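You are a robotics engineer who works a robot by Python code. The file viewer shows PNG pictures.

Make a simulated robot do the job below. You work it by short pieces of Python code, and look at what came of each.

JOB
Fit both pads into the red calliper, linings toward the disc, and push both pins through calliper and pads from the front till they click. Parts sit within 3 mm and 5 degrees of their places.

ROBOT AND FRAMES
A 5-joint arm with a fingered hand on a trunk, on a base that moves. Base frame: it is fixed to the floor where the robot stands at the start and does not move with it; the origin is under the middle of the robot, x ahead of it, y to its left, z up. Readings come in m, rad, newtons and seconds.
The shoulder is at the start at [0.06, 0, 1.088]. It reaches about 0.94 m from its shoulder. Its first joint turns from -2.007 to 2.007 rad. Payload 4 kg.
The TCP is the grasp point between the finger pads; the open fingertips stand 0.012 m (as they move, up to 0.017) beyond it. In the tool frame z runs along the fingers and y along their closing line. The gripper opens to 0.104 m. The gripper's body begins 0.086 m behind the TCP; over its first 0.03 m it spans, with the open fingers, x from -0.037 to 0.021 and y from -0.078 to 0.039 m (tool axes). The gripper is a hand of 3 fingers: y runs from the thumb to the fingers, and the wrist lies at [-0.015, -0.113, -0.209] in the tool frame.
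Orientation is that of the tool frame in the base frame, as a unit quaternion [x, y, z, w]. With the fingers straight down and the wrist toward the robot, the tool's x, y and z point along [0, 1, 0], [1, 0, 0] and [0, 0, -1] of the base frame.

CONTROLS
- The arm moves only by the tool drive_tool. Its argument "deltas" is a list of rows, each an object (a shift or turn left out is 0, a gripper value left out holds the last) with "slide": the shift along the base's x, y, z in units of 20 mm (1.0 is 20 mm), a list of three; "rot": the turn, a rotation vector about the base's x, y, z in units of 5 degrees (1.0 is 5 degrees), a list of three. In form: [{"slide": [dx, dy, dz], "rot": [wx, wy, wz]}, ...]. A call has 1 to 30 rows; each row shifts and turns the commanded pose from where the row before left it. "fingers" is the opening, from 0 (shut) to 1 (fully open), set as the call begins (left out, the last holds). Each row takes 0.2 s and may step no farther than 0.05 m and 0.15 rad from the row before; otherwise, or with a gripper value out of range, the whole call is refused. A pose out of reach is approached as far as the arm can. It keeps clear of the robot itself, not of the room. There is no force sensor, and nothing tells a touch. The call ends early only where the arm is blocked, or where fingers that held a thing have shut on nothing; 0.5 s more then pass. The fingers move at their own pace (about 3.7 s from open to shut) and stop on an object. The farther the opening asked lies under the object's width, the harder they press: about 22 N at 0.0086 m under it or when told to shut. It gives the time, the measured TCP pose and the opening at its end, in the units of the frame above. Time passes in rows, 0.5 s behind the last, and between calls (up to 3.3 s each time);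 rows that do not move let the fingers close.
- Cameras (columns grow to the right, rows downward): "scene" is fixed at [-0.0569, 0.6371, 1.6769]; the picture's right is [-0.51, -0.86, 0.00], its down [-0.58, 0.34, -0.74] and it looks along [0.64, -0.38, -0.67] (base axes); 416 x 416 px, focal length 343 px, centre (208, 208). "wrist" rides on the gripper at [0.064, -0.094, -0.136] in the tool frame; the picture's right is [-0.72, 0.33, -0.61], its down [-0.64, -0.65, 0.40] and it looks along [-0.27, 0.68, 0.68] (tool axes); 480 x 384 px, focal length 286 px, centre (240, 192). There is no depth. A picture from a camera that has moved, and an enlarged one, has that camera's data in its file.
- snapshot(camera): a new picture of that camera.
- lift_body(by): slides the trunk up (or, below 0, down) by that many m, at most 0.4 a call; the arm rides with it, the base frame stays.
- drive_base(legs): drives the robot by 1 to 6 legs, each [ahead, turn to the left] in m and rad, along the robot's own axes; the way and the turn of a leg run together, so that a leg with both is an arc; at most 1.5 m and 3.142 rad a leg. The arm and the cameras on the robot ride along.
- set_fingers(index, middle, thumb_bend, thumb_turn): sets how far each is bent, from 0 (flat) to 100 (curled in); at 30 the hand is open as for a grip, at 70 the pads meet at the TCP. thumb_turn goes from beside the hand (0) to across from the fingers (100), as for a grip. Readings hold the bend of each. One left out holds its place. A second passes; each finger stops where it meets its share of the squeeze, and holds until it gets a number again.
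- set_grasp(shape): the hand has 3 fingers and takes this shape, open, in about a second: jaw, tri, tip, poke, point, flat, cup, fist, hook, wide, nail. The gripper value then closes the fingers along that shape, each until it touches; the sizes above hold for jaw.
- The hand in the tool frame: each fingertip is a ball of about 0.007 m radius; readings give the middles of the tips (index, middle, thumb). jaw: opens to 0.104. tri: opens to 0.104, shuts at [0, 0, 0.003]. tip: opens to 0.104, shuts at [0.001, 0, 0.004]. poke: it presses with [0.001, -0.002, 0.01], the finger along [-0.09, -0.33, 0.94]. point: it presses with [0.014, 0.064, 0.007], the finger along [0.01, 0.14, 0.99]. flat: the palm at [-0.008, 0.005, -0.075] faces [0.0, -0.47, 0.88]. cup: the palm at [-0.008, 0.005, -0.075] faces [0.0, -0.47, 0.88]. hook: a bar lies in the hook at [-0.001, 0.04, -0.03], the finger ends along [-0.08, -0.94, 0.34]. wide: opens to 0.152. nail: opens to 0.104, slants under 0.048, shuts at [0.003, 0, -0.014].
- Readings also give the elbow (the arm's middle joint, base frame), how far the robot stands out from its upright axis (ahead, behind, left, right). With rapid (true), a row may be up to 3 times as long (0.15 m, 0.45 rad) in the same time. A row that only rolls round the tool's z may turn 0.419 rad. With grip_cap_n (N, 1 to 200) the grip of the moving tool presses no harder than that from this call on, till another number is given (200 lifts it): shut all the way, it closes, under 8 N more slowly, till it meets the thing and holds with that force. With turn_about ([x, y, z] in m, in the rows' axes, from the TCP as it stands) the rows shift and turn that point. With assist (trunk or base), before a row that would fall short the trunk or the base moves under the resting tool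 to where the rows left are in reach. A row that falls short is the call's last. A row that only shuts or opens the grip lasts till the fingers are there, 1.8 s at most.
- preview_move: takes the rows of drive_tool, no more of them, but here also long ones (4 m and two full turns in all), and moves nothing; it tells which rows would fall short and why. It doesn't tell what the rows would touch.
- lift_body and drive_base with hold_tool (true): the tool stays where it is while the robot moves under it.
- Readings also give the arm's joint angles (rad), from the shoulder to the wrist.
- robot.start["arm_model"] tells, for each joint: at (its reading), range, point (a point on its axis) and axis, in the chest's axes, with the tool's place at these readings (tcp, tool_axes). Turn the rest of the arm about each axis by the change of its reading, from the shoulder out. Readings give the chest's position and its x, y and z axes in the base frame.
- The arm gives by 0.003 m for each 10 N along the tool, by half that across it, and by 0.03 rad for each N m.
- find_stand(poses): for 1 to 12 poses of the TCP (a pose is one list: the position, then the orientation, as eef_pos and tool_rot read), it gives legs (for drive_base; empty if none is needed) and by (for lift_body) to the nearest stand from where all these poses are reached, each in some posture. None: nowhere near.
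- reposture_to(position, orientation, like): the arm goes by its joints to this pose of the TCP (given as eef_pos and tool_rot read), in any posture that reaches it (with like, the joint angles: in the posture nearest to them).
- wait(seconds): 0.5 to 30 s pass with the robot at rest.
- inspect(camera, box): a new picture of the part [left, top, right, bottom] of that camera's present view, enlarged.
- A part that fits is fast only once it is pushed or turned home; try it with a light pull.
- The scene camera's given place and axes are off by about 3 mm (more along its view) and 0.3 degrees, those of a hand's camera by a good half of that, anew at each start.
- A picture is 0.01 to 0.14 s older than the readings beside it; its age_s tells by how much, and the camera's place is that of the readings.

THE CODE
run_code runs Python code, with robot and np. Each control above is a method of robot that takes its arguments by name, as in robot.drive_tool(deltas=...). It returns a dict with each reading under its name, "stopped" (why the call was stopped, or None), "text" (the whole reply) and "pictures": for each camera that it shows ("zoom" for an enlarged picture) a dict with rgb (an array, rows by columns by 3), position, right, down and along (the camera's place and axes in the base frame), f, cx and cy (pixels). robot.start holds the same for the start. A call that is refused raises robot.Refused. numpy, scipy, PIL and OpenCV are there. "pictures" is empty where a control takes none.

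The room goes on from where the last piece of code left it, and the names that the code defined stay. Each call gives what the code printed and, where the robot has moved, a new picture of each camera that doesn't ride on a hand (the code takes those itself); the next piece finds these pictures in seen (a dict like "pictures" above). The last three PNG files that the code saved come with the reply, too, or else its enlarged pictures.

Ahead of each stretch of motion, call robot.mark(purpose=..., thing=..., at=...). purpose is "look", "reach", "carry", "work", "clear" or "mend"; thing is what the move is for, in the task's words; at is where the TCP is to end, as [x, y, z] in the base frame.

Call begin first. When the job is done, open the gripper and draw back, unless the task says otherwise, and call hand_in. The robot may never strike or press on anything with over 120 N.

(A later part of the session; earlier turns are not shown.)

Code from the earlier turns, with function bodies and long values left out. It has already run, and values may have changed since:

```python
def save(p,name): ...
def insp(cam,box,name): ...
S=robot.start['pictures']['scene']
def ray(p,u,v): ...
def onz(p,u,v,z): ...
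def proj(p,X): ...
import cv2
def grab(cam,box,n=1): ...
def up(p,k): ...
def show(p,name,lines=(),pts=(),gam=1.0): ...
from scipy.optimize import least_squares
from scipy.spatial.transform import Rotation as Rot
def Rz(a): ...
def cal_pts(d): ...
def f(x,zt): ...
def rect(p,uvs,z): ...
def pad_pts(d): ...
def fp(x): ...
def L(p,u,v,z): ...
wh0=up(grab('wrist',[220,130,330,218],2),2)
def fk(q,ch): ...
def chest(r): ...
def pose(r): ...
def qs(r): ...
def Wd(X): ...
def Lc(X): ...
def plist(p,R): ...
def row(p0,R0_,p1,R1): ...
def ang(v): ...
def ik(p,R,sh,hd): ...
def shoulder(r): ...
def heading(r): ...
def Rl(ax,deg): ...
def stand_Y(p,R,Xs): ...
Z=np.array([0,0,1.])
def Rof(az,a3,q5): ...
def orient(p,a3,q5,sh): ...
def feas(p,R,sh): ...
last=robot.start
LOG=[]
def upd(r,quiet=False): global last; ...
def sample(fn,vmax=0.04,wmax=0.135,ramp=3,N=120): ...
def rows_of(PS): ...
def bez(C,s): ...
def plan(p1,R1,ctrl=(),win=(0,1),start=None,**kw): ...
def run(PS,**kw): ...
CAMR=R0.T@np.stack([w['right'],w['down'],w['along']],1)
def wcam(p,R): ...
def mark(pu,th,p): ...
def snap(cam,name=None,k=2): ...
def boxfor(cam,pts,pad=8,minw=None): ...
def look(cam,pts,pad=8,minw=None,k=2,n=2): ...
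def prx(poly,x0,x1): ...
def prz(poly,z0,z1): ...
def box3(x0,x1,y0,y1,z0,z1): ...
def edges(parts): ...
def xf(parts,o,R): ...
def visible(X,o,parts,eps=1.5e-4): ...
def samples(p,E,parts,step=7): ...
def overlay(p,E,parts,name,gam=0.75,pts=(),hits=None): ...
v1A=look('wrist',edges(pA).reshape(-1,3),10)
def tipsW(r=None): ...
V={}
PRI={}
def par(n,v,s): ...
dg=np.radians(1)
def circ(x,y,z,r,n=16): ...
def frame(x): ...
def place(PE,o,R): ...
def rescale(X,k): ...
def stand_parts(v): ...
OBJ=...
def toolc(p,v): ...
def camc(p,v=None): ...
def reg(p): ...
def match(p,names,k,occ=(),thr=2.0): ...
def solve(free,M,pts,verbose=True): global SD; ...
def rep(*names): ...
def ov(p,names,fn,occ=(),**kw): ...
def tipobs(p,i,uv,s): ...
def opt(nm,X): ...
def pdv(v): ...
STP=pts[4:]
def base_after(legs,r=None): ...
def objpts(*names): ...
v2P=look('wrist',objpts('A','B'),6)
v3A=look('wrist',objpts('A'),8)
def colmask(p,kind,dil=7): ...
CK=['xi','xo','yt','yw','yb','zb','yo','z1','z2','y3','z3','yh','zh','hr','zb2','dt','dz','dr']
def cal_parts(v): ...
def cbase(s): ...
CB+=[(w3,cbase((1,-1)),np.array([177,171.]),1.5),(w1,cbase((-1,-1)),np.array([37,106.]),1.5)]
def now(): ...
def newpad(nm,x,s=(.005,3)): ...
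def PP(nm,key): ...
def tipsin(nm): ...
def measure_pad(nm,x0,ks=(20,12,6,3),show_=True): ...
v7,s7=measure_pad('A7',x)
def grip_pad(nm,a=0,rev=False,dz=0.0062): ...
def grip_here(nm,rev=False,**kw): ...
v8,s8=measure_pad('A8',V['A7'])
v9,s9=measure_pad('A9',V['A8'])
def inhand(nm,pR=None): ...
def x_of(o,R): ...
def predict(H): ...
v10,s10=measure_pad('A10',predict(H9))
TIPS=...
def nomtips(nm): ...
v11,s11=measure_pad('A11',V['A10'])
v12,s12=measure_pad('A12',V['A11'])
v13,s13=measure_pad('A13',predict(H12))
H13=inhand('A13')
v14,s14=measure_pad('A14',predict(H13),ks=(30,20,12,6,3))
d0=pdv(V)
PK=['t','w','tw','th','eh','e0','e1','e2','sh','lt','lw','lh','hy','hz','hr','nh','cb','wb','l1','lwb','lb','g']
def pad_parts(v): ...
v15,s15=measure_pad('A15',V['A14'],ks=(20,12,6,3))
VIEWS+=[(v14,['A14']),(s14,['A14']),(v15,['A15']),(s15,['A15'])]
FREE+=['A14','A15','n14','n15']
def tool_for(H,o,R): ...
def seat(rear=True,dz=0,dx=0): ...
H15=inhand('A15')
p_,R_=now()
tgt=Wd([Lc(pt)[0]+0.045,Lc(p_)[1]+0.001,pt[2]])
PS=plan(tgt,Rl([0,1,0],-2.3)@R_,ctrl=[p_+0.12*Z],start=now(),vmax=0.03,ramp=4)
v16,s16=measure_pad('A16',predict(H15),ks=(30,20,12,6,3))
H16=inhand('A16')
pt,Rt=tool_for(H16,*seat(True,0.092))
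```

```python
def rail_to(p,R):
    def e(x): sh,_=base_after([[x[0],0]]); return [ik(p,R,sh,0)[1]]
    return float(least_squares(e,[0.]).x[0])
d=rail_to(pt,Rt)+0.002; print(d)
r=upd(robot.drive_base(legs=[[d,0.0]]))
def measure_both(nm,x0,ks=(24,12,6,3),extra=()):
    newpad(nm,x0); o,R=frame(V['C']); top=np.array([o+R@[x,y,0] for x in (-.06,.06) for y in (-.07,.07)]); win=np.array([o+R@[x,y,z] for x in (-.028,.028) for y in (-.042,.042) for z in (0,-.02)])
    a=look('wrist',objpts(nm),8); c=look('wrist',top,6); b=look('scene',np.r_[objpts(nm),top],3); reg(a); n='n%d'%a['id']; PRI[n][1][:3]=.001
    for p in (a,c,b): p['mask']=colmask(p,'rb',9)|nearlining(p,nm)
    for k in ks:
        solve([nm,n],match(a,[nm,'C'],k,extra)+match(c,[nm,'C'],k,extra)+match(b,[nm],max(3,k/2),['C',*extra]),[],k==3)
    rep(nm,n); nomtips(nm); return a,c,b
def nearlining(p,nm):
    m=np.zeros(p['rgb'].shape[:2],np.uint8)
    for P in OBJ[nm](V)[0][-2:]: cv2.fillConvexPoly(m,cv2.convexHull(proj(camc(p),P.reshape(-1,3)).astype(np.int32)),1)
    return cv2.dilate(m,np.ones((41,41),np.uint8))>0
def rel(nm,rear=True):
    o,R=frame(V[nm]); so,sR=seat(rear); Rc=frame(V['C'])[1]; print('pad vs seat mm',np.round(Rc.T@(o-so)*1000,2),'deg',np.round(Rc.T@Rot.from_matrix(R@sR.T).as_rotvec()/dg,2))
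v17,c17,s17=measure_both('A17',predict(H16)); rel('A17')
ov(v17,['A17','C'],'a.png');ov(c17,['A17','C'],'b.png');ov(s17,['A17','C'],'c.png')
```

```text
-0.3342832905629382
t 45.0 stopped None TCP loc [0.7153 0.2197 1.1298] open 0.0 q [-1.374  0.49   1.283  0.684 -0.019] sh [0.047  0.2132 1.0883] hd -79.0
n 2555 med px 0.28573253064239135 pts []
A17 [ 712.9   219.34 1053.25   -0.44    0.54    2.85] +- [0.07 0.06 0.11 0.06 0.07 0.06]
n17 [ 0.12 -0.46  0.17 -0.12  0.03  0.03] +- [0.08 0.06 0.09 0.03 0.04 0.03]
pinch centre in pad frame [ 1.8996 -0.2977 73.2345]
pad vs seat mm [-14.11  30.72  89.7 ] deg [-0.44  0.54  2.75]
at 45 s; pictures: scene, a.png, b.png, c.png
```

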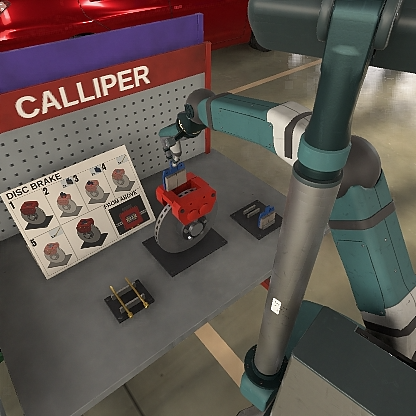

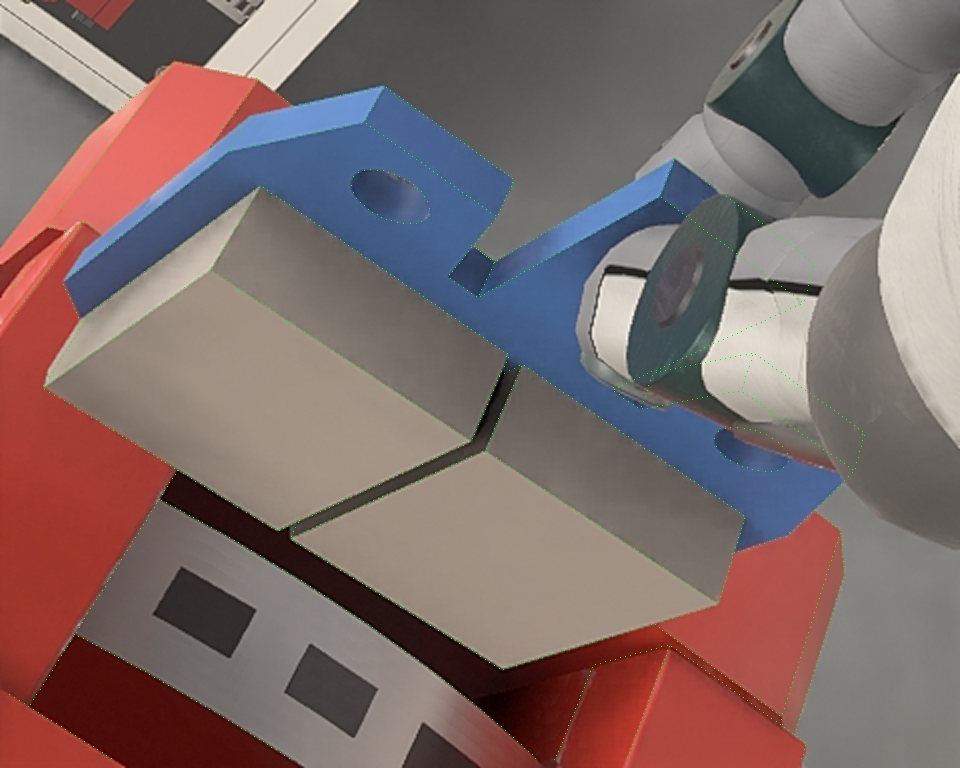

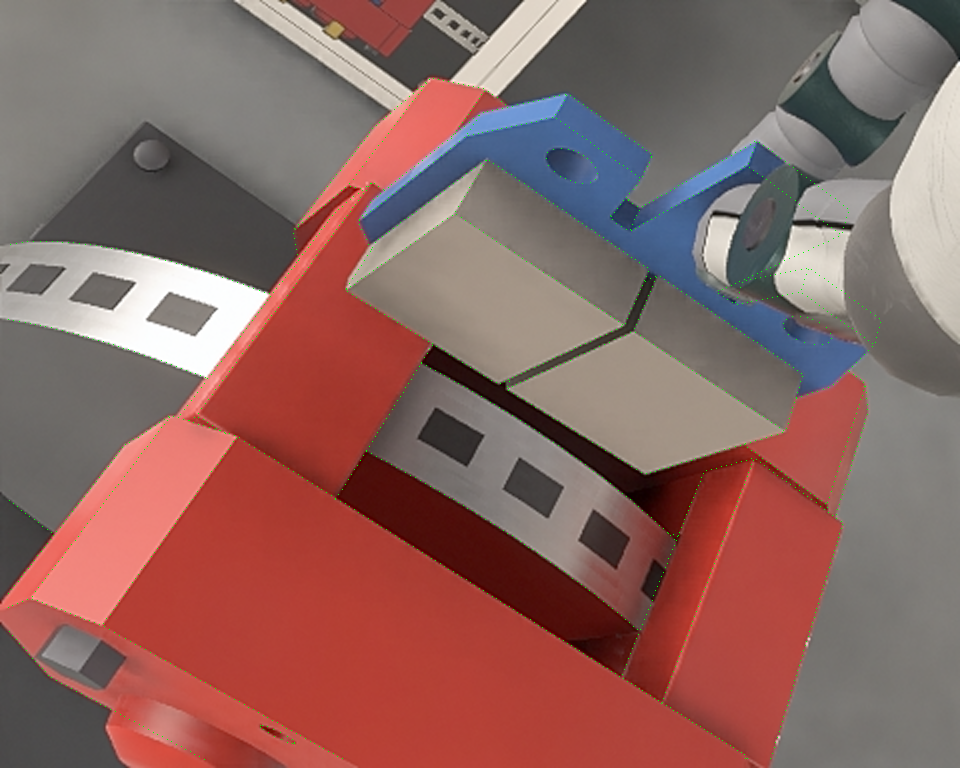

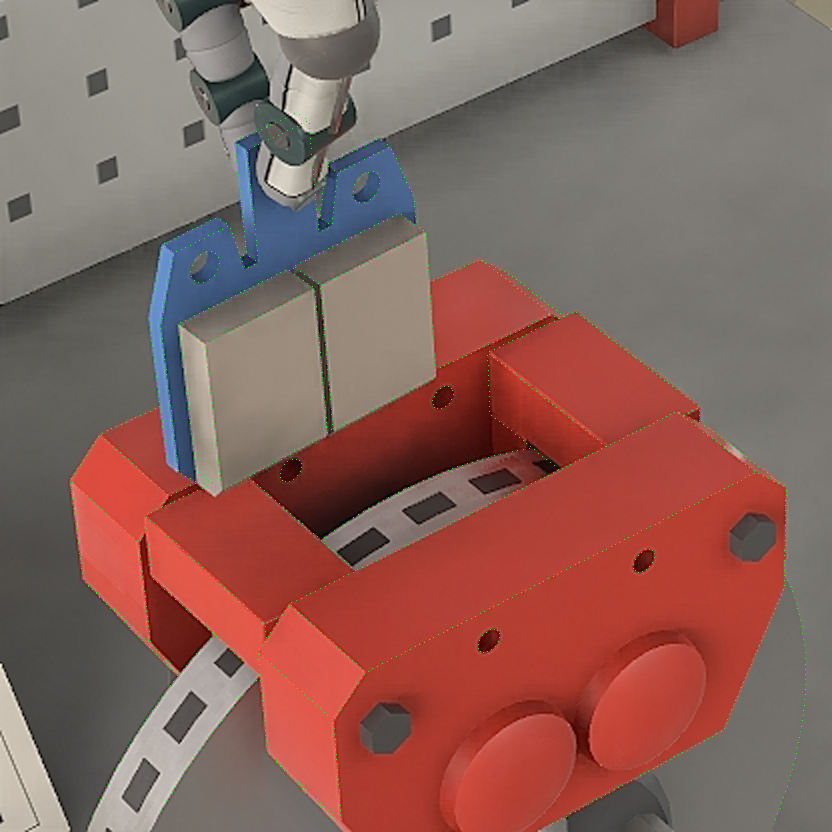

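```python
VIEWS+=[(v17,['A17','C']),(c17,['A17','C']),(s17,['A17','C']),(v16,['A16']),(s16,['A16'])]; FREE+=['A16','A17','n16','n17']
PRI['n17'][1][:3]=.0006
def bundle(ks=(4,3)):
    for k in ks:
        M=sum([match(p,n,k) for p,n in VIEWS],[]); solve(FREE,M,STP+TIPS+CB,False)
bundle(); rep('dS','dW','pd','C','cd','n16','n17'); rel('A17'); nomtips('A17')
H17=inhand('A17'); pt,Rt=tool_for(H17,*seat(True,0.072,-0.002))
PS=plan(pt,Rt,ctrl=[pt+0.018*Z],start=now(),vmax=0.01,ramp=2); run(PS)
v18,c18,s18=measure_both('A18',predict(H17)); rel('A18')
ov(v18,['A18','C'],'a.png');ov(s18,['A18','C'],'b.png')
```

```text
dS [-0.52  2.36 -2.24 -0.06 -0.04  0.03] +- [1.35 1.22 1.02 0.03 0.03 0.07]
dW [-0.39 -0.97 -1.71 -0.13 -0.07  0.26] +- [0.46 0.45 0.51 0.06 0.06 0.07]
pd [ 4.62 38.09  9.05 80.17 62.17 12.99 16.01 32.07 44.17 10.5  33.12 42.2  24.06 54.19  4.13 48.19 -6.73 32.26 -2.24 29.62 -2.03  0.9 ] +- [0.02 0.06 0.02 0.25 0.23 0.04 0.04 0.05 0.25 0.02 0.05 0.22 0.05 0.23 0.03 0.23 1.01 0.9  0.3  1.71 0.22 0.01]
C [ 705.62  188.87 1028.      0.     -0.      0.1 ] +- [0.68 0.55 0.7  0.01 0.01 0.07]
cd [ 26.36  58.17  60.15  38.9   67.59  -2.44  70.2  -10.06 -43.5   50.05 -82.3   24.06 -10.     3.31 -22.63  10.16 -18.02 120.31] +- [0.05 0.1  0.11 0.08 0.12 0.08 0.11 0.11 0.2  0.15 0.18 0.1  0.11 0.07 0.16 0.04 0.09 0.2 ]
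n16 [ 0.03  0.19 -0.14  0.01 -0.    0.  ] +- [0.33 0.28 0.3  0.07 0.08 0.07]
n17 [-0.04 -0.24  0.33 -0.08  0.03  0.01] +- [0.48 0.39 0.38 0.05 0.06 0.05]
pad vs seat mm [-14.01  30.7   89.61] deg [-0.46  0.53  2.74]
pinch centre in pad frame [ 1.9308 -0.3237 73.2217]
plan rows 6 orientation miss deg(local) [-0.1649  0.0096 -0.1281] joint margin [0.588  0.8036 1.2208 1.3194 2.9819] Dmax 0.606
t 46.6 stopped None TCP loc [0.7265 0.1885 1.1105] open 0.0 q [-1.328  0.529  1.279  0.641 -0.014] sh [0.0471 0.2133 1.0883] hd -79.0
  err mm(local) [-0.0511  0.3884 -2.0335] deg [0.0479 0.0455 0.1083]
n 2316 med px 0.2846879577130258 pts []
A18 [ 723.4   189.36 1035.     -0.16    0.37    0.01] +- [0.06 0.06 0.11 0.06 0.07 0.06]
n18 [ 0.44  0.07 -0.23 -0.06  0.04  0.01] +- [0.08 0.07 0.08 0.04 0.05 0.03]
pinch centre in pad frame [ 3.2751 -0.5945 71.7985]
pad vs seat mm [-3.42  0.46 71.18] deg [-0.16  0.37 -0.09]
at 47 s; pictures: scene, a.png, b.png
```

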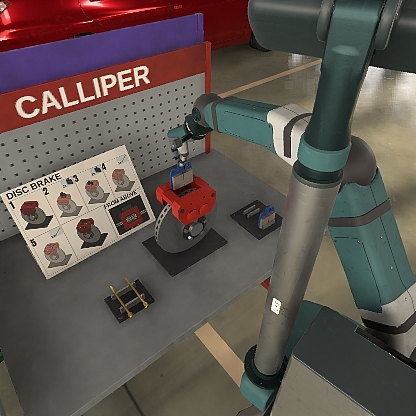

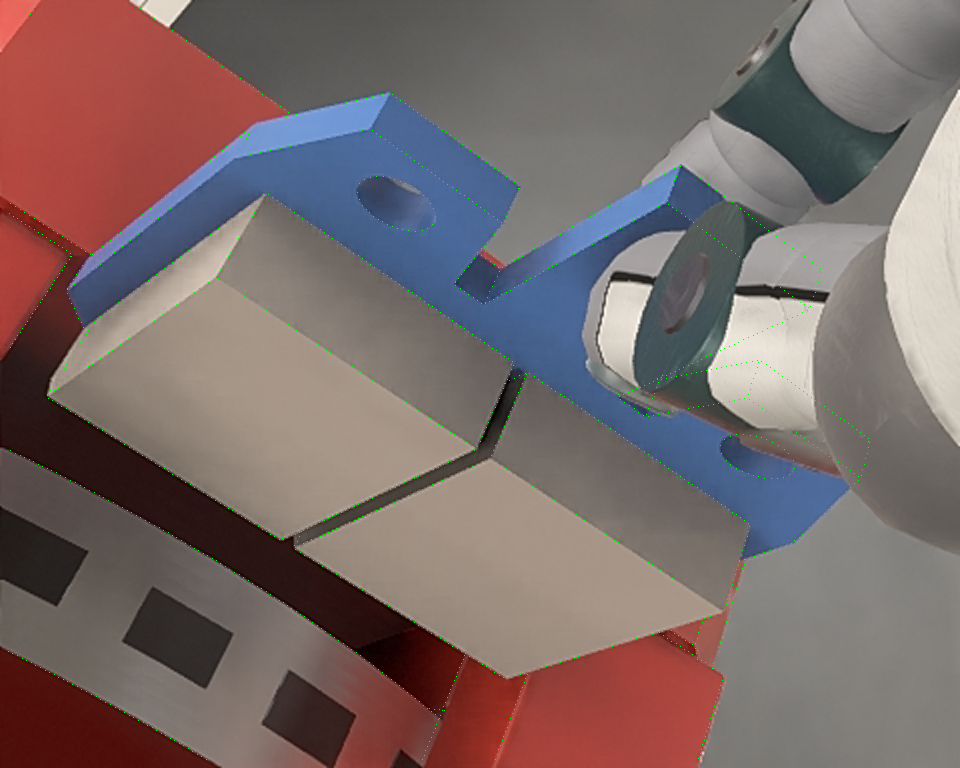

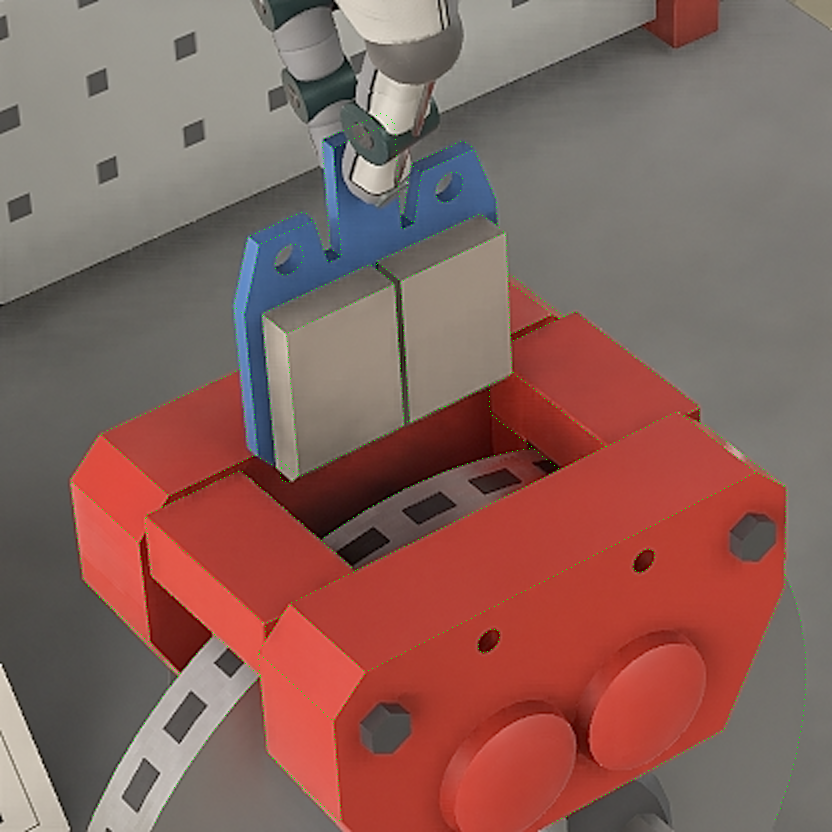

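```python
for p in (v1A,v2P,v3A,v7,v8,v9,v10,v11,v12,v13,v14,v15,v16,v17,c17,v18,c18):
    tp,tR=p['tool']; M_=np.stack([p['right'],p['down'],p['along']],1); print(p['id'],tR.T@(p['position']-tp)*1000,Rot.from_matrix(tR.T@M_@CAMR.T).as_rotvec()/dg)
r=robot.snapshot(camera='wrist'); print(r['text']); print(last['eef_pos'])
```

```text
1 [  63.9574  -95.6096 -136.7928] [ 0.0213  0.0393 -0.0763]
2 [  64.5895  -92.9358 -134.9571] [ 0.1126 -0.0296  0.1142]
3 [  63.2984  -93.6302 -134.582 ] [ 0.1795  0.025  -0.0633]
7 [  65.0155  -95.4264 -134.6595] [-0.0631  0.0085 -0.0835]
8 [  62.5109  -94.7406 -134.4954] [-0.0076  0.0637 -0.0356]
9 [  63.2946  -93.2319 -135.5592] [-0.0061 -0.1385  0.0062]
10 [  64.4256  -94.054  -135.1141] [-0.0845  0.0168  0.0561]
11 [  63.4567  -94.4271 -135.1307] [0.0011 0.0613 0.0065]
12 [  63.7457  -94.3068 -135.1927] [0.0634 0.0046 0.0414]
13 [  63.2514  -93.6633 -136.4062] [0.1853 0.0685 0.0429]
14 [  63.8952  -95.5681 -137.5382] [ 0.1146  0.0306 -0.0207]
15 [  63.8128  -95.682  -137.4369] [ 0.107   0.0292 -0.0208]
16 [  63.9453  -94.7404 -136.2552] [ 0.0817  0.1287 -0.0892]
17 [  64.2122  -93.7455 -134.8203] [-0.0081  0.1591 -0.0619]
17 [  64.2122  -93.7455 -134.8203] [-0.0081  0.1591 -0.0619]
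18 [  64.7666  -95.084  -136.0228] [-0.0836  0.0613  0.0205]
18 [  64.7666  -95.084  -136.0228] [-0.0836  0.0613  0.0205]
taken
[0.6917, 0.2914, 1.1105]
at 47 s; pictures: none, as the robot has not moved
```

```python
WV=[wh0,v1A,v2P,v3A,v7,v8,v9,v10,v11,v13,v14,v16,v17,v18]
def Mof(p): return np.stack([p['right'],p['down'],p['along']],1)
CAMp=np.mean([p['tool'][1].T@(p['position']-p['tool'][0]) for p in WV],0); CAMR=Rot.from_matrix([p['tool'][1].T@Mof(p) for p in WV]).mean().as_matrix(); print(CAMp)
def camc(p,v=None):
    v=v or V
    if p.get('cam','scene')=='scene': o=p['position']+v['dS'][:3]; M=Rot.from_rotvec(v['dS'][3:]).as_matrix()@Mof(p)
    else:
        tp2,tR2=toolc(p,v); o=tp2+tR2@(CAMp+v['dW'][:3]); M=tR2@Rot.from_rotvec(v['dW'][3:]).as_matrix()@CAMR
    q=dict(p); q.update(position=o,right=M[:,0],down=M[:,1],along=M[:,2]); return q
def disc(p):
    tp,tR=p['tool']; R2=Mof(p)@CAMR.T; return np.r_[p['position']-R2@CAMp-tp,Rot.from_matrix(R2@tR.T).as_rotvec()]
for p in WV+[v15,v12]:
    n='n%d'%p['id']; V[n]=V[n]+disc(p); PRI[n]=(disc(p)/2,np.array([.0006]*3+[.06*dg]*3))
VIEWS+=[(v18,['A18','C']),(c18,['A18','C']),(s18,['A18','C']),(v11,['A10'])]; FREE+=['A18','n18','n11']
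bundle((5,4,3)); rep('dS','dW','C','A','B','A7','A10')
for p in WV[1:]:
    if 'n%d'%p['id'] in FREE: print(p['id'],np.round(V['n%d'%p['id']][:3]*1000,2),np.round(disc(p)[:3]*1000,2))
for p,nm in ((v14,'A14'),(v15,'A15'),(v16,'A16'),(v17,'A17'),(v18,'A18')):
    tp,tR=toolc(p,V); o,R=frame(V[nm]); print(nm,(tp+tR@[.0005,0,.0035]-o)@R*1000)
rel('A18')
```

```text
[ 0.064  -0.0944 -0.1354]
dS [-0.06  1.23 -3.04 -0.05 -0.03  0.04] +- [1.23 1.06 0.94 0.03 0.03 0.06]
dW [-0.41 -1.5  -1.84 -0.11 -0.07  0.23] +- [0.43 0.42 0.46 0.05 0.04 0.06]
C [ 704.55  188.92 1028.43    0.     -0.      0.11] +- [0.56 0.49 0.6  0.01 0.01 0.07]
A [ 694.5  -100.91  774.67    0.04   -0.01    0.13] +- [0.45 0.48 0.61 0.06 0.07 0.08]
B [ 614.6  -101.12  774.6     0.02   -0.02    0.16] +- [0.45 0.48 0.61 0.07 0.06 0.08]
A7 [ 694.05 -107.23  774.74    0.02    0.08    0.15] +- [0.45 0.49 0.61 0.07 0.09 0.08]
A10 [ 694.88 -108.41  774.45    0.01    0.05    1.21] +- [0.46 0.51 0.63 0.08 0.1  0.09]
1 [ 0.36 -0.3   1.4 ] [-0.1   0.07  1.8 ]
2 [ 0.04  0.25 -0.72] [ 0.51  0.33 -1.09]
3 [ 0.49 -0.09 -0.4 ] [ 0.52 -0.55 -1.08]
7 [-0.46  0.   -0.21] [-0.91  0.96 -0.58]
8 [-0.56 -0.46 -1.06] [-0.05 -1.41 -0.89]
9 [ 0.2  -0.26 -0.16] [ 1.34 -0.94  0.41]
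10 [-0.15  0.28 -0.  ] [ 0.46  0.36 -0.1 ]
11 [ 0.87 -0.15  0.08] [ 0.07 -0.49 -0.27]
14 [-0.66 -0.49  1.23] [-1.36 -0.27  1.98]
16 [-0.27  0.45 -0.08] [-0.47  0.25  0.62]
17 [ 0.37  0.23 -0.45] [ 0.7   0.71 -0.66]
18 [-0.41  0.58  0.41] [-0.6   0.74  0.73]
A14 [ 3.3799  0.2632 72.1112]
A15 [ 3.5026  0.0575 72.145 ]
A16 [ 3.4865  0.066  72.166 ]
A17 [ 3.474   0.0668 72.1715]
A18 [ 3.5187  0.0494 72.1414]
pad vs seat mm [-3.35  0.4  70.98] deg [-0.15  0.41 -0.09]
at 47 s; pictures: none, as the robot has not moved
```

```python
def reg(p):
    if 'id' in p and 'n%d'%p['id'] not in V: par('n%d'%p['id'],disc(p)/2 if p['cam']=='wrist' else np.zeros(6),[.0006]*3+[.06*dg]*3)
H18=inhand('A18'); pt,Rt=tool_for(H18,*seat(True,0.054,0.0)); p_,R_=now()
PS=plan(pt,Rt,ctrl=[p_-0.008*Z],start=now(),vmax=0.006,ramp=2); run(PS)
v19,c19,s19=measure_both('A19',predict(H18)); rel('A19')
ov(v19,['A19','C'],'a.png');ov(s19,['A19','C'],'b.png')
```

```text
plan rows 4 orientation miss deg(local) [-0.1867  0.0108 -0.147 ] joint margin [0.633  0.8425 1.2469 1.3671 2.9885] Dmax 0.601
t 47.9 stopped None TCP loc [0.7289 0.1873 1.0953] open 0.0 q [-1.328  0.548  1.295  0.606 -0.016] sh [0.047  0.2133 1.0883] hd -79.0
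  err mm(local) [-0.1351 -1.1984  1.3461] deg [-0.1197  0.298   0.0811]
n 2383 med px 0.2705574469426262 pts []
A19 [ 726.2   188.68 1019.31   -0.1     0.11   -0.03] +- [0.06 0.06 0.11 0.06 0.07 0.06]
n19 [ 0.63  1.15 -0.37  0.07  0.04 -0.05] +- [0.06 0.05 0.08 0.04 0.04 0.03]
pinch centre in pad frame [ 3.5273  0.0478 72.1241]
pad vs seat mm [ 0.5  -0.28 55.  ] deg [-0.1   0.11 -0.15]
at 48 s; pictures: scene, a.png, b.png
```

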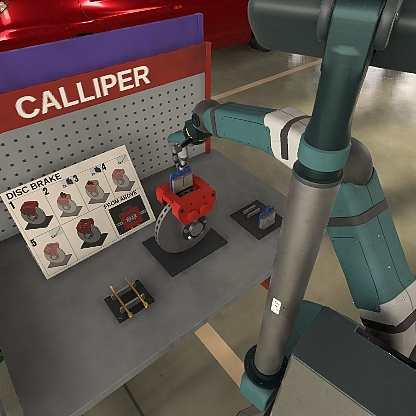

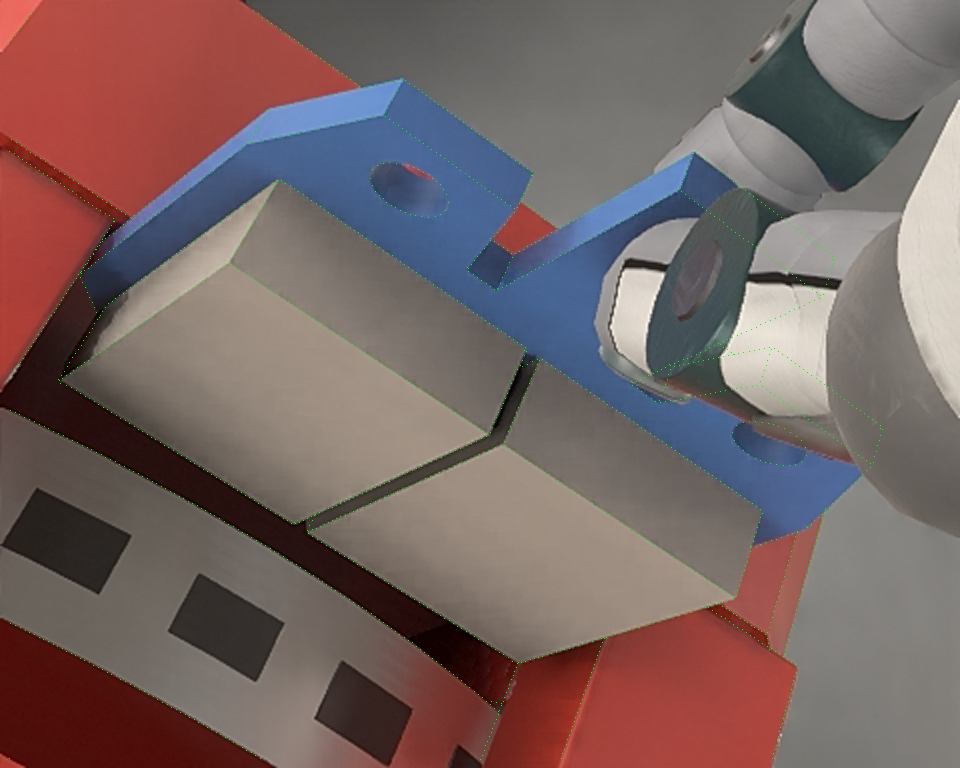

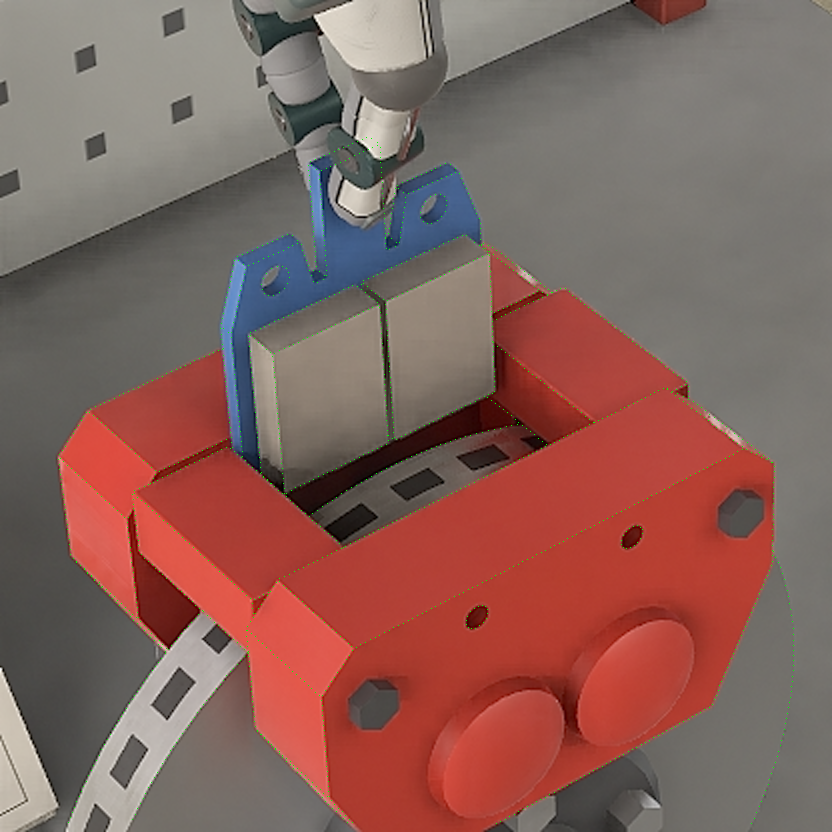

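```python
def pinch(nm): tp,tR=now(); o,R=frame(V[nm]); return (tp+tR@[.0005,0,.0035]-o)@R*1000
H19=inhand('A19'); p_,R_=now()
PS=plan(p_+Wd([-0.0002,0.0002,-0.016]),R_,start=now(),vmax=0.006,ramp=2); run(PS)
v20,c20,s20=measure_both('A20',predict(H19)); rel('A20')
if abs(pinch('A20')[2]-72.1)<0.6:
    H20=inhand('A20'); pt,Rt=tool_for(H20,*seat(True,0.003,0.0))
    PS=plan(pt,now()[1],start=now(),vmax=0.008,ramp=2); run(PS)
    v21,c21,s21=measure_both('A21',predict(H20)); rel('A21')
    ov(v21,['A21','C'],'a.png');ov(s21,['A21','C'],'b.png')
else: ov(v20,['A20','C'],'a.png');ov(s20,['A20','C'],'b.png')
```

```text
plan rows 4 orientation miss deg(local) [ 0.0284 -0.0016  0.0221] joint margin [0.6335 0.8615 1.2372 1.4031 2.9874] Dmax 0.598
t 49.0 stopped None TCP loc [0.7295 0.1884 1.0792] open 0.0 q [-1.328  0.559  1.325  0.565 -0.016] sh [0.047  0.2133 1.0883] hd -79.0
  err mm(local) [ 0.061  -0.2259  0.2712] deg [-0.1002 -0.0247  0.0277]
n 2250 med px 0.3052787618637117 pts []
A20 [ 726.2   188.36 1003.49   -0.09    0.05    0.07] +- [0.1  0.08 0.12 0.08 0.11 0.07]
n20 [ 0.16 -0.31 -0.2   0.08  0.03 -0.05] +- [0.05 0.05 0.07 0.04 0.04 0.03]
pinch centre in pad frame [ 3.5682  0.0139 72.0084]
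pad vs seat mm [ 0.5  -0.6  39.18] deg [-0.09  0.05 -0.05]
plan rows 6 orientation miss deg(local) [ 0.0201 -0.0012  0.0157] joint margin [0.6336 0.8713 1.1777 1.4428 2.9872] Dmax 0.593
t 50.7 stopped None TCP loc [0.7285 0.1875 1.043 ] open 0.0 q [-1.328  0.583  1.388  0.476 -0.016] sh [0.0469 0.2133 1.0883] hd -79.0
  err mm(local) [-0.5828 -1.0169  0.177 ] deg [-0.1021 -0.0212  0.0381]
n 1869 med px 0.3331940607229026 pts []
A21 [725.09 188.56 967.18  -0.17   0.03  -0.1 ] +- [0.15 0.14 0.17 0.11 0.14 0.09]
n21 [-0.07  0.8  -0.3   0.    0.02 -0.06] +- [0.03 0.03 0.06 0.04 0.04 0.03]
pinch centre in pad frame [ 3.6063 -0.0047 72.02  ]
pad vs seat mm [-0.61 -0.41  2.87] deg [-0.17  0.03 -0.22]
at 51 s; pictures: scene, a.png, b.png
```

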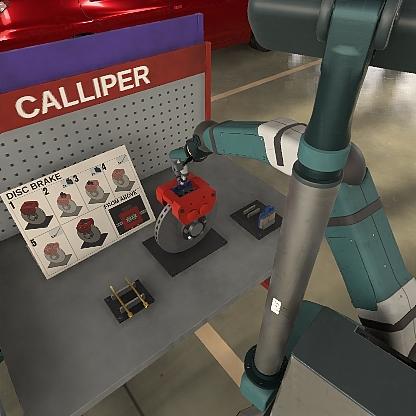

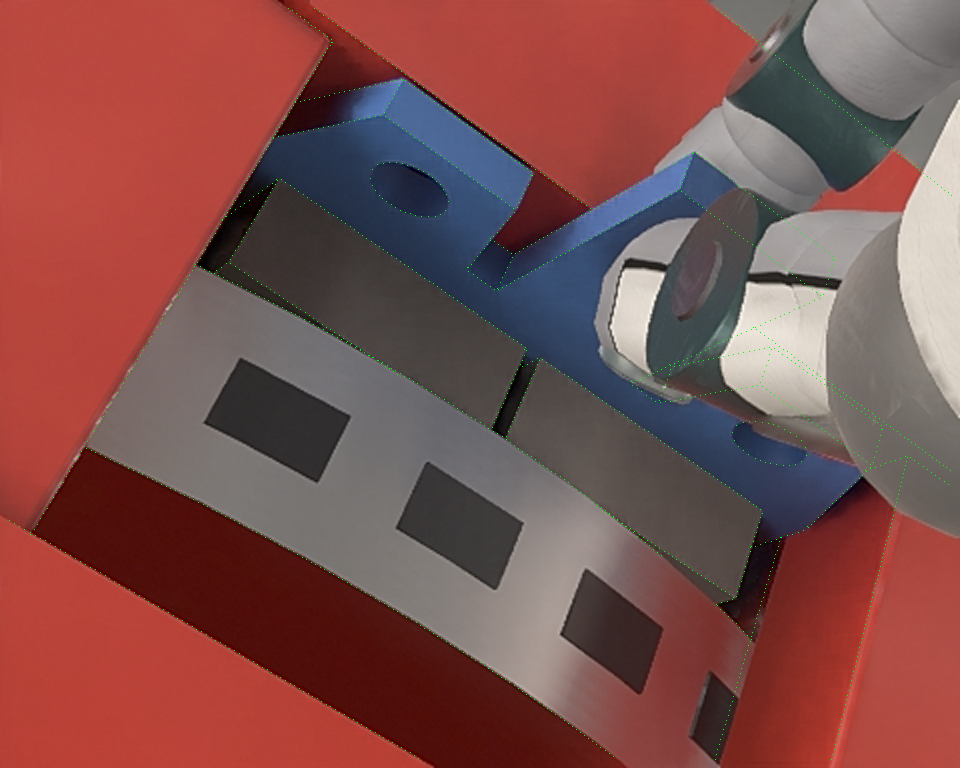

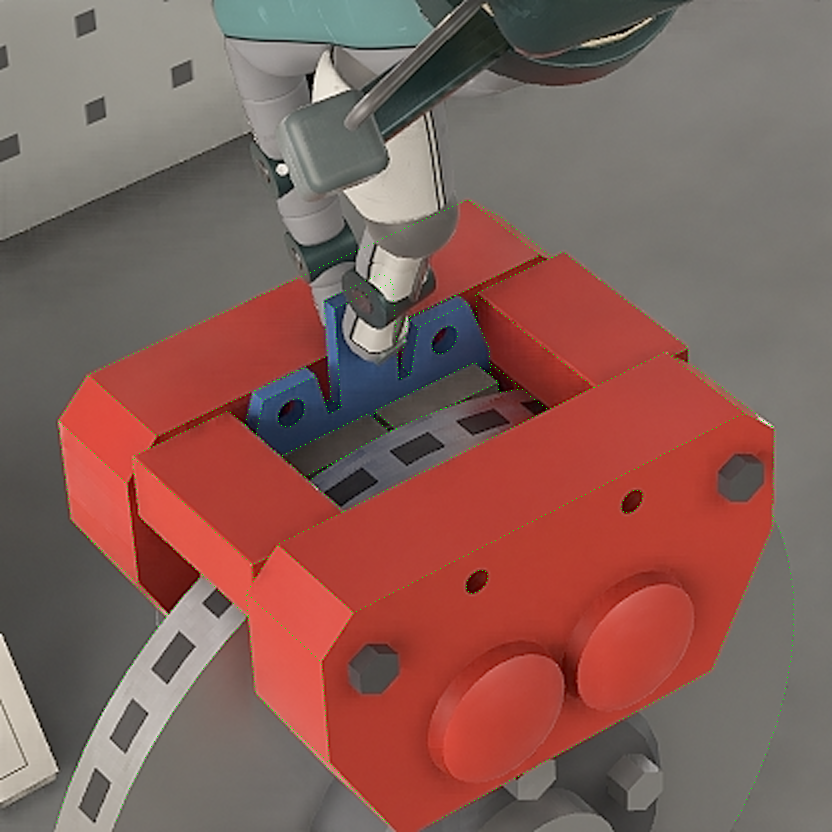

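```python
p_,R_=now(); PS=plan(p_+Wd([0.0005,0.0004,-0.0022]),R_,start=now(),vmax=0.002,ramp=1); run(PS)
p_,R_=now(); tgt=p_+Wd([-0.02,0,0.05]); mark('clear','rear pad',tgt)
PS=plan(tgt,R_,ctrl=[p_+0.04*Z],start=now(),vmax=0.014,ramp=2); run([PS[0]]*5+PS,fingers=0.2)
v22,c22,s22=measure_both('AS',x_of(*seat(True))); rel('AS')
ov(v22,['AS','C'],'a.png');ov(s22,['AS','C'],'b.png')
```

```text
plan rows 2 orientation miss deg(local) [ 0.0765 -0.0044  0.0596] joint margin [0.6334 0.8973 1.1746 1.532  2.9867] Dmax 0.581
t 51.2 stopped None TCP loc [0.7282 0.1888 1.0413] open 0.0 q [-1.328  0.583  1.391  0.473 -0.014] sh [0.047  0.2133 1.0883] hd -79.0
  err mm(local) [-0.8655  0.0532  0.7995] deg [ 0.0776 -0.0284  0.0039]
plan rows 6 orientation miss deg(local) [-0.0988  0.0058 -0.0769] joint margin [0.6334 0.7954 1.1538 1.4514 2.9866] Dmax 0.585
t 54.9 stopped None TCP loc [0.7086 0.1892 1.0907] open 0.0238 q [-1.328  0.483  1.41   0.548 -0.014] sh [0.0468 0.2133 1.0883] hd -79.0
  err mm(local) [ 0.4567  0.4256 -0.6   ] deg [ 0.0677 -0.3284  0.0781]
n 1969 med px 0.3544534594804717 pts []
AS [725.69 188.44 964.5    0.01   0.11  -0.47] +- [0.14 0.14 0.19 0.12 0.12 0.1 ]
n23 [ 0.72  0.36  0.08 -0.04 -0.03 -0.07] +- [0.05 0.06 0.08 0.04 0.04 0.03]
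pinch centre in pad frame [-16.3423   1.3529 122.7448]
pad vs seat mm [-0.01 -0.52  0.19] deg [ 0.01  0.11 -0.59]
at 55 s; pictures: scene, a.png, b.png
```

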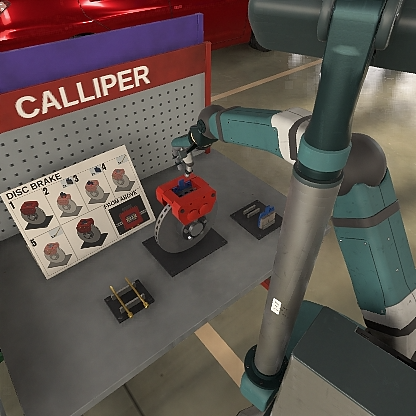

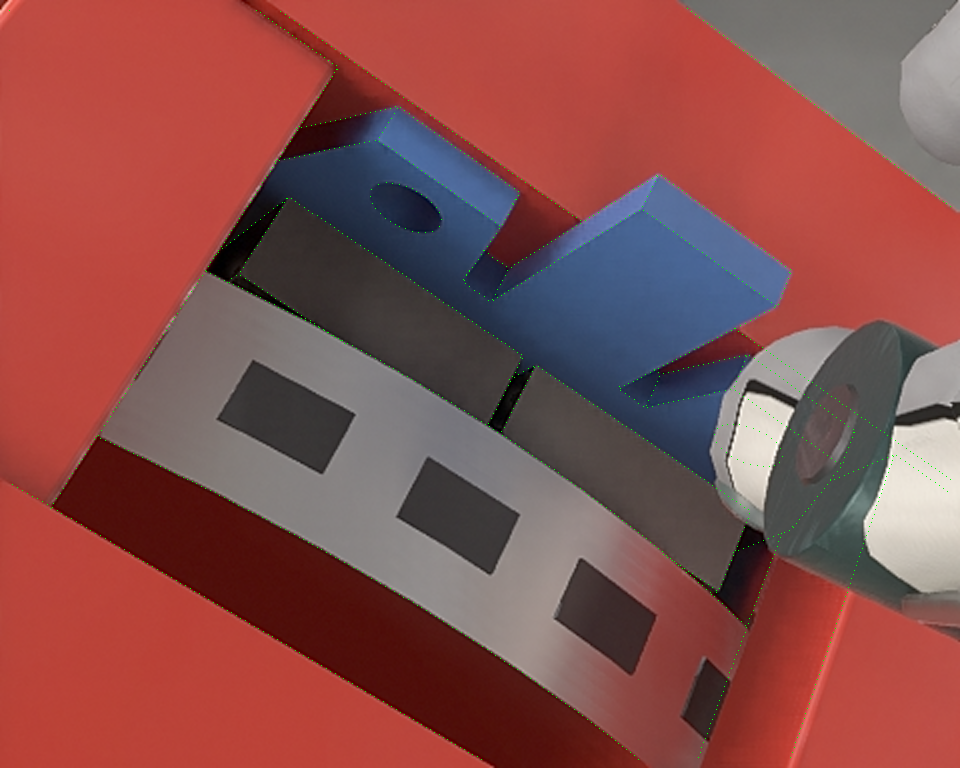

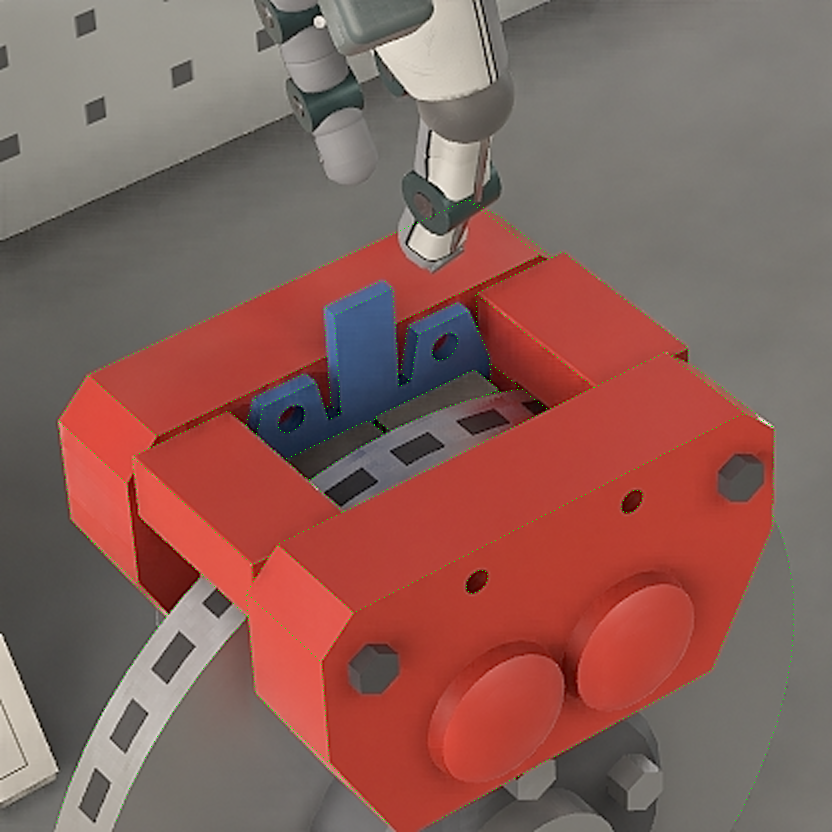

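```python
nT=H18[1][:,0]; print('plate normal in tool',nT)
Req=Rot.align_vectors([[0,1,0]],[nT])[0].as_matrix()
def grip_pad(nm,a=0,rev=False,dz=0.0075):
    o,R=frame(V[nm]); d=pdv(V); Rt=np.array([[0,1,0],[1,0,0],[0,0,-1.]]).T@Req
    if rev: Rt=Rz(np.pi)@Rt
    Rt=R@Rot.from_rotvec([a*dg,0,0]).as_matrix()@Rt
    return o+R@[d['t']/2,0,d['th']-dz]-Rt@[0.0005,-0.0008,0.0035],Rt
# mast: two sightings
def mast_res(x):
    out=[]
    for r_,uvs in ((LOG[2],[(366,195),(346,250)]),(LOG[-1],[(305,215),(272,340)])):
        c,M_=chest(r_); m=c+M_@[x[0],x[1],0]
        for u,v in uvs:
            o,d=ray(S,u,v); out.append(np.cross(d[:2]/np.linalg.norm(d[:2]),(m-o)[:2]))
    return out
ms=least_squares(mast_res,[-.1,.15]); print(ms.x,ms.fun)
def mast_uv(d):
    sh,h=base_after([[d,0]]); m=sh+Rz(h)@[ms.x[0]-.06,ms.x[1],0]; return proj(S,np.array([[*m[:2],z] for z in (1.35,1.45,1.5)])).round()
for a in (-8,-7,-6,6,7,8):
    g,Rg=grip_pad('B',a,True); d=rail_to(g,Rg); sh,h=base_after([[d,0]]); o,R=frame(V['B']); H=(Rg.T@(o-g),Rg.T@R)
    pt,Rt=tool_for(H,*seat(False,0.0)); d2=rail_to(pt,Rt); sh2,h2=base_after([[d2,0]])
    print(a,'pick',round(d,3),Lc(sh),ik(g,Rg,sh,h)[::2],ik(g+.04*Z,Rg,sh,h)[0][3],'place',Lc(sh2),ik(pt,Rt,sh2,h2)[0],mast_uv(d2).tolist())
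```

```text
plate normal in tool [0.0469 0.9975 0.0524]
[-0.0498  0.1774] [-0.0023  0.0022  0.0004 -0.0003]
-8 pick 0.359 [ 0.1126 -0.1396  1.0882] (array([-1.5093,  1.0799,  1.0769,  1.6878, -2.9235]), np.float64(0.6341991680202835)) 1.7471983233613146 place [0.0698 0.09   1.0882] [-1.5089  0.3975  1.7022  0.3385  0.2186] [[341.0, 190.0], [361.0, 131.0], [373.0, 94.0]]
-7 pick 0.35 [ 0.1108 -0.1303  1.0882] (array([-1.4888,  1.0797,  1.0752,  1.6878, -2.9504]), np.float64(0.6344511652927132)) 1.7472735814203604 place [0.0673 0.1034 1.0882] [-1.4884  0.4005  1.6958  0.3439  0.1917] [[337.0, 194.0], [357.0, 135.0], [369.0, 98.0]]
-6 pick 0.34 [ 0.1091 -0.1209  1.0882] (array([-1.4682,  1.0806,  1.0715,  1.689 , -2.9774]), np.float64(0.6349803732974902)) 1.7485183467662757 place [0.0647 0.1169 1.0882] [-1.4678  0.404   1.6886  0.3491  0.1647] [[333.0, 199.0], [352.0, 139.0], [364.0, 101.0]]
6 pick 0.22 [ 0.087  -0.0028  1.0882] (array([-1.2204,  1.1925,  0.8421,  1.816 ,  2.9818]), np.float64(0.6639746023986607)) 1.872339456188582 place [0.0328 0.2882 1.0882] [-1.2202  0.5053  1.5251  0.402  -0.1591] [[267.0, 272.0], [278.0, 209.0], [286.0, 167.0]]
7 pick 0.209 [0.0851 0.0074 1.0882] (array([-1.2005,  1.2137,  0.8007,  1.8393,  2.9555]), np.float64(0.6682877626749681)) 1.8949359540850865 place [0.03   0.3031 1.0882] [-1.2002  0.519   1.5039  0.4063 -0.1854] [[259.0, 280.0], [270.0, 217.0], [277.0, 175.0]]
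8 pick 0.199 [0.0832 0.0177 1.0882] (array([-1.1807,  1.2381,  0.7532,  1.8658,  2.9294]), np.float64(0.6728826655602916)) 1.9206469207336587 place [0.0272 0.3181 1.0882] [-1.1805  0.5336  1.4814  0.4108 -0.2115] [[252.0, 288.0], [261.0, 226.0], [267.0, 183.0]]
at 55 s; pictures: none, as the robot has not moved
```

```python
gB,RB_=grip_pad('B',7,True); d=rail_to(gB,RB_); sh,h=base_after([[d,0]]); off=shoulder(last)-sh
PS=plan(gB+off+.03*Z,RB_,ctrl=[gB+off+0.12*Z],win=(0,0.95),wmax=0.145,ramp=2)
t_=robot.preview_move(deltas=rows_of(PS[::2]+[PS[-1],(gB+off,RB_)]))['text']; print(t_)
if t_.startswith('every'):
    mark('reach','front pad',gB); upd(robot.drive_base(legs=[[d,0.0]]))
    gB,RB_=grip_here('B',True)
```

```text
plan rows 25 orientation miss deg(local) [-0.  0.  0.] joint margin [0.6344 0.7604 0.7746 0.1153 0.0465] Dmax 0.667
every row is in reach
fingertips at the last pose, as now bent (base frame): [[0.539, 0.186, 0.847], [0.563, 0.191, 0.898], [0.575, 0.189, 0.846]]
t 56.6 stopped None TCP loc [ 0.747  -0.0188  1.0898] open 0.0238 q [-1.328  0.483  1.412  0.546 -0.014] sh [0.084  0.0055 1.0895] hd -79.46
tilt 6.785794649437603
at 57 s; pictures: scene
```

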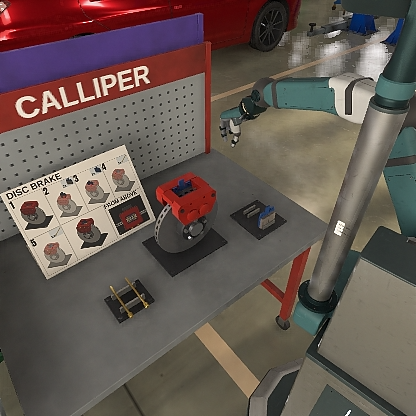

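```python
PS=plan(gB+.028*Z,RB_,ctrl=[gB+0.12*Z],win=(0,0.97),wmax=0.14,ramp=2); run(PS); print(last['fingertips'])
v25=look('wrist',objpts('B'),10); reg(v25); s25=look('scene',np.r_[tipsW(),objpts('B')],8); n25='n%d'%v25['id']
ov(v25,['B'],'c.png'); pr=PRI[n25][1].copy(); PRI[n25][1][:3]=.002
for k in (24,12,6,3): solve([n25],match(v25,['B'],k),[],k==3)
PRI[n25][1][:]=pr; rep(n25); print(PRI[n25][0][:3]*1000); nomtips('B')
ov(v25,['B'],'a.png'); ov(s25,['B'],'b.png',pts=tipsin('B'))
```

```text
plan rows 26 orientation miss deg(local) [ 0. -0. -0.] joint margin [0.6266 0.7637 0.7681 0.1296 0.0408] Dmax 0.668
t 62.3 stopped None TCP loc [ 0.615  -0.1024  0.8783] open 0.0238 q [-1.204  1.162  0.817  1.873  2.965] sh [0.0841 0.0051 1.0895] hd -79.46
  err mm(local) [-1.3248 -1.4198 -0.4274] deg [-0.1528  0.0464 -0.2566]
[[-0.0005, 0.0184, 0.0042], [-0.0093, -0.004, -0.046], [0.0007, -0.0182, 0.0031]]
n 482 med px 0.6880317978939299 pts []
n25 [-0.31  1.29 -0.18  0.04 -0.02  0.05] +- [0.14 0.09 0.2  0.05 0.04 0.05]
[-0.4179  0.0859  0.6174]
pinch centre in pad frame [ 0.0691 -0.0573 99.9973]
tips in pad frame [[-18.2683   1.8282 100.4816]
 [  7.1422   3.6795 149.9803]
 [ 18.2317  -1.105   99.3189]]
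at 62 s; pictures: scene, c.png, a.png, b.png
```

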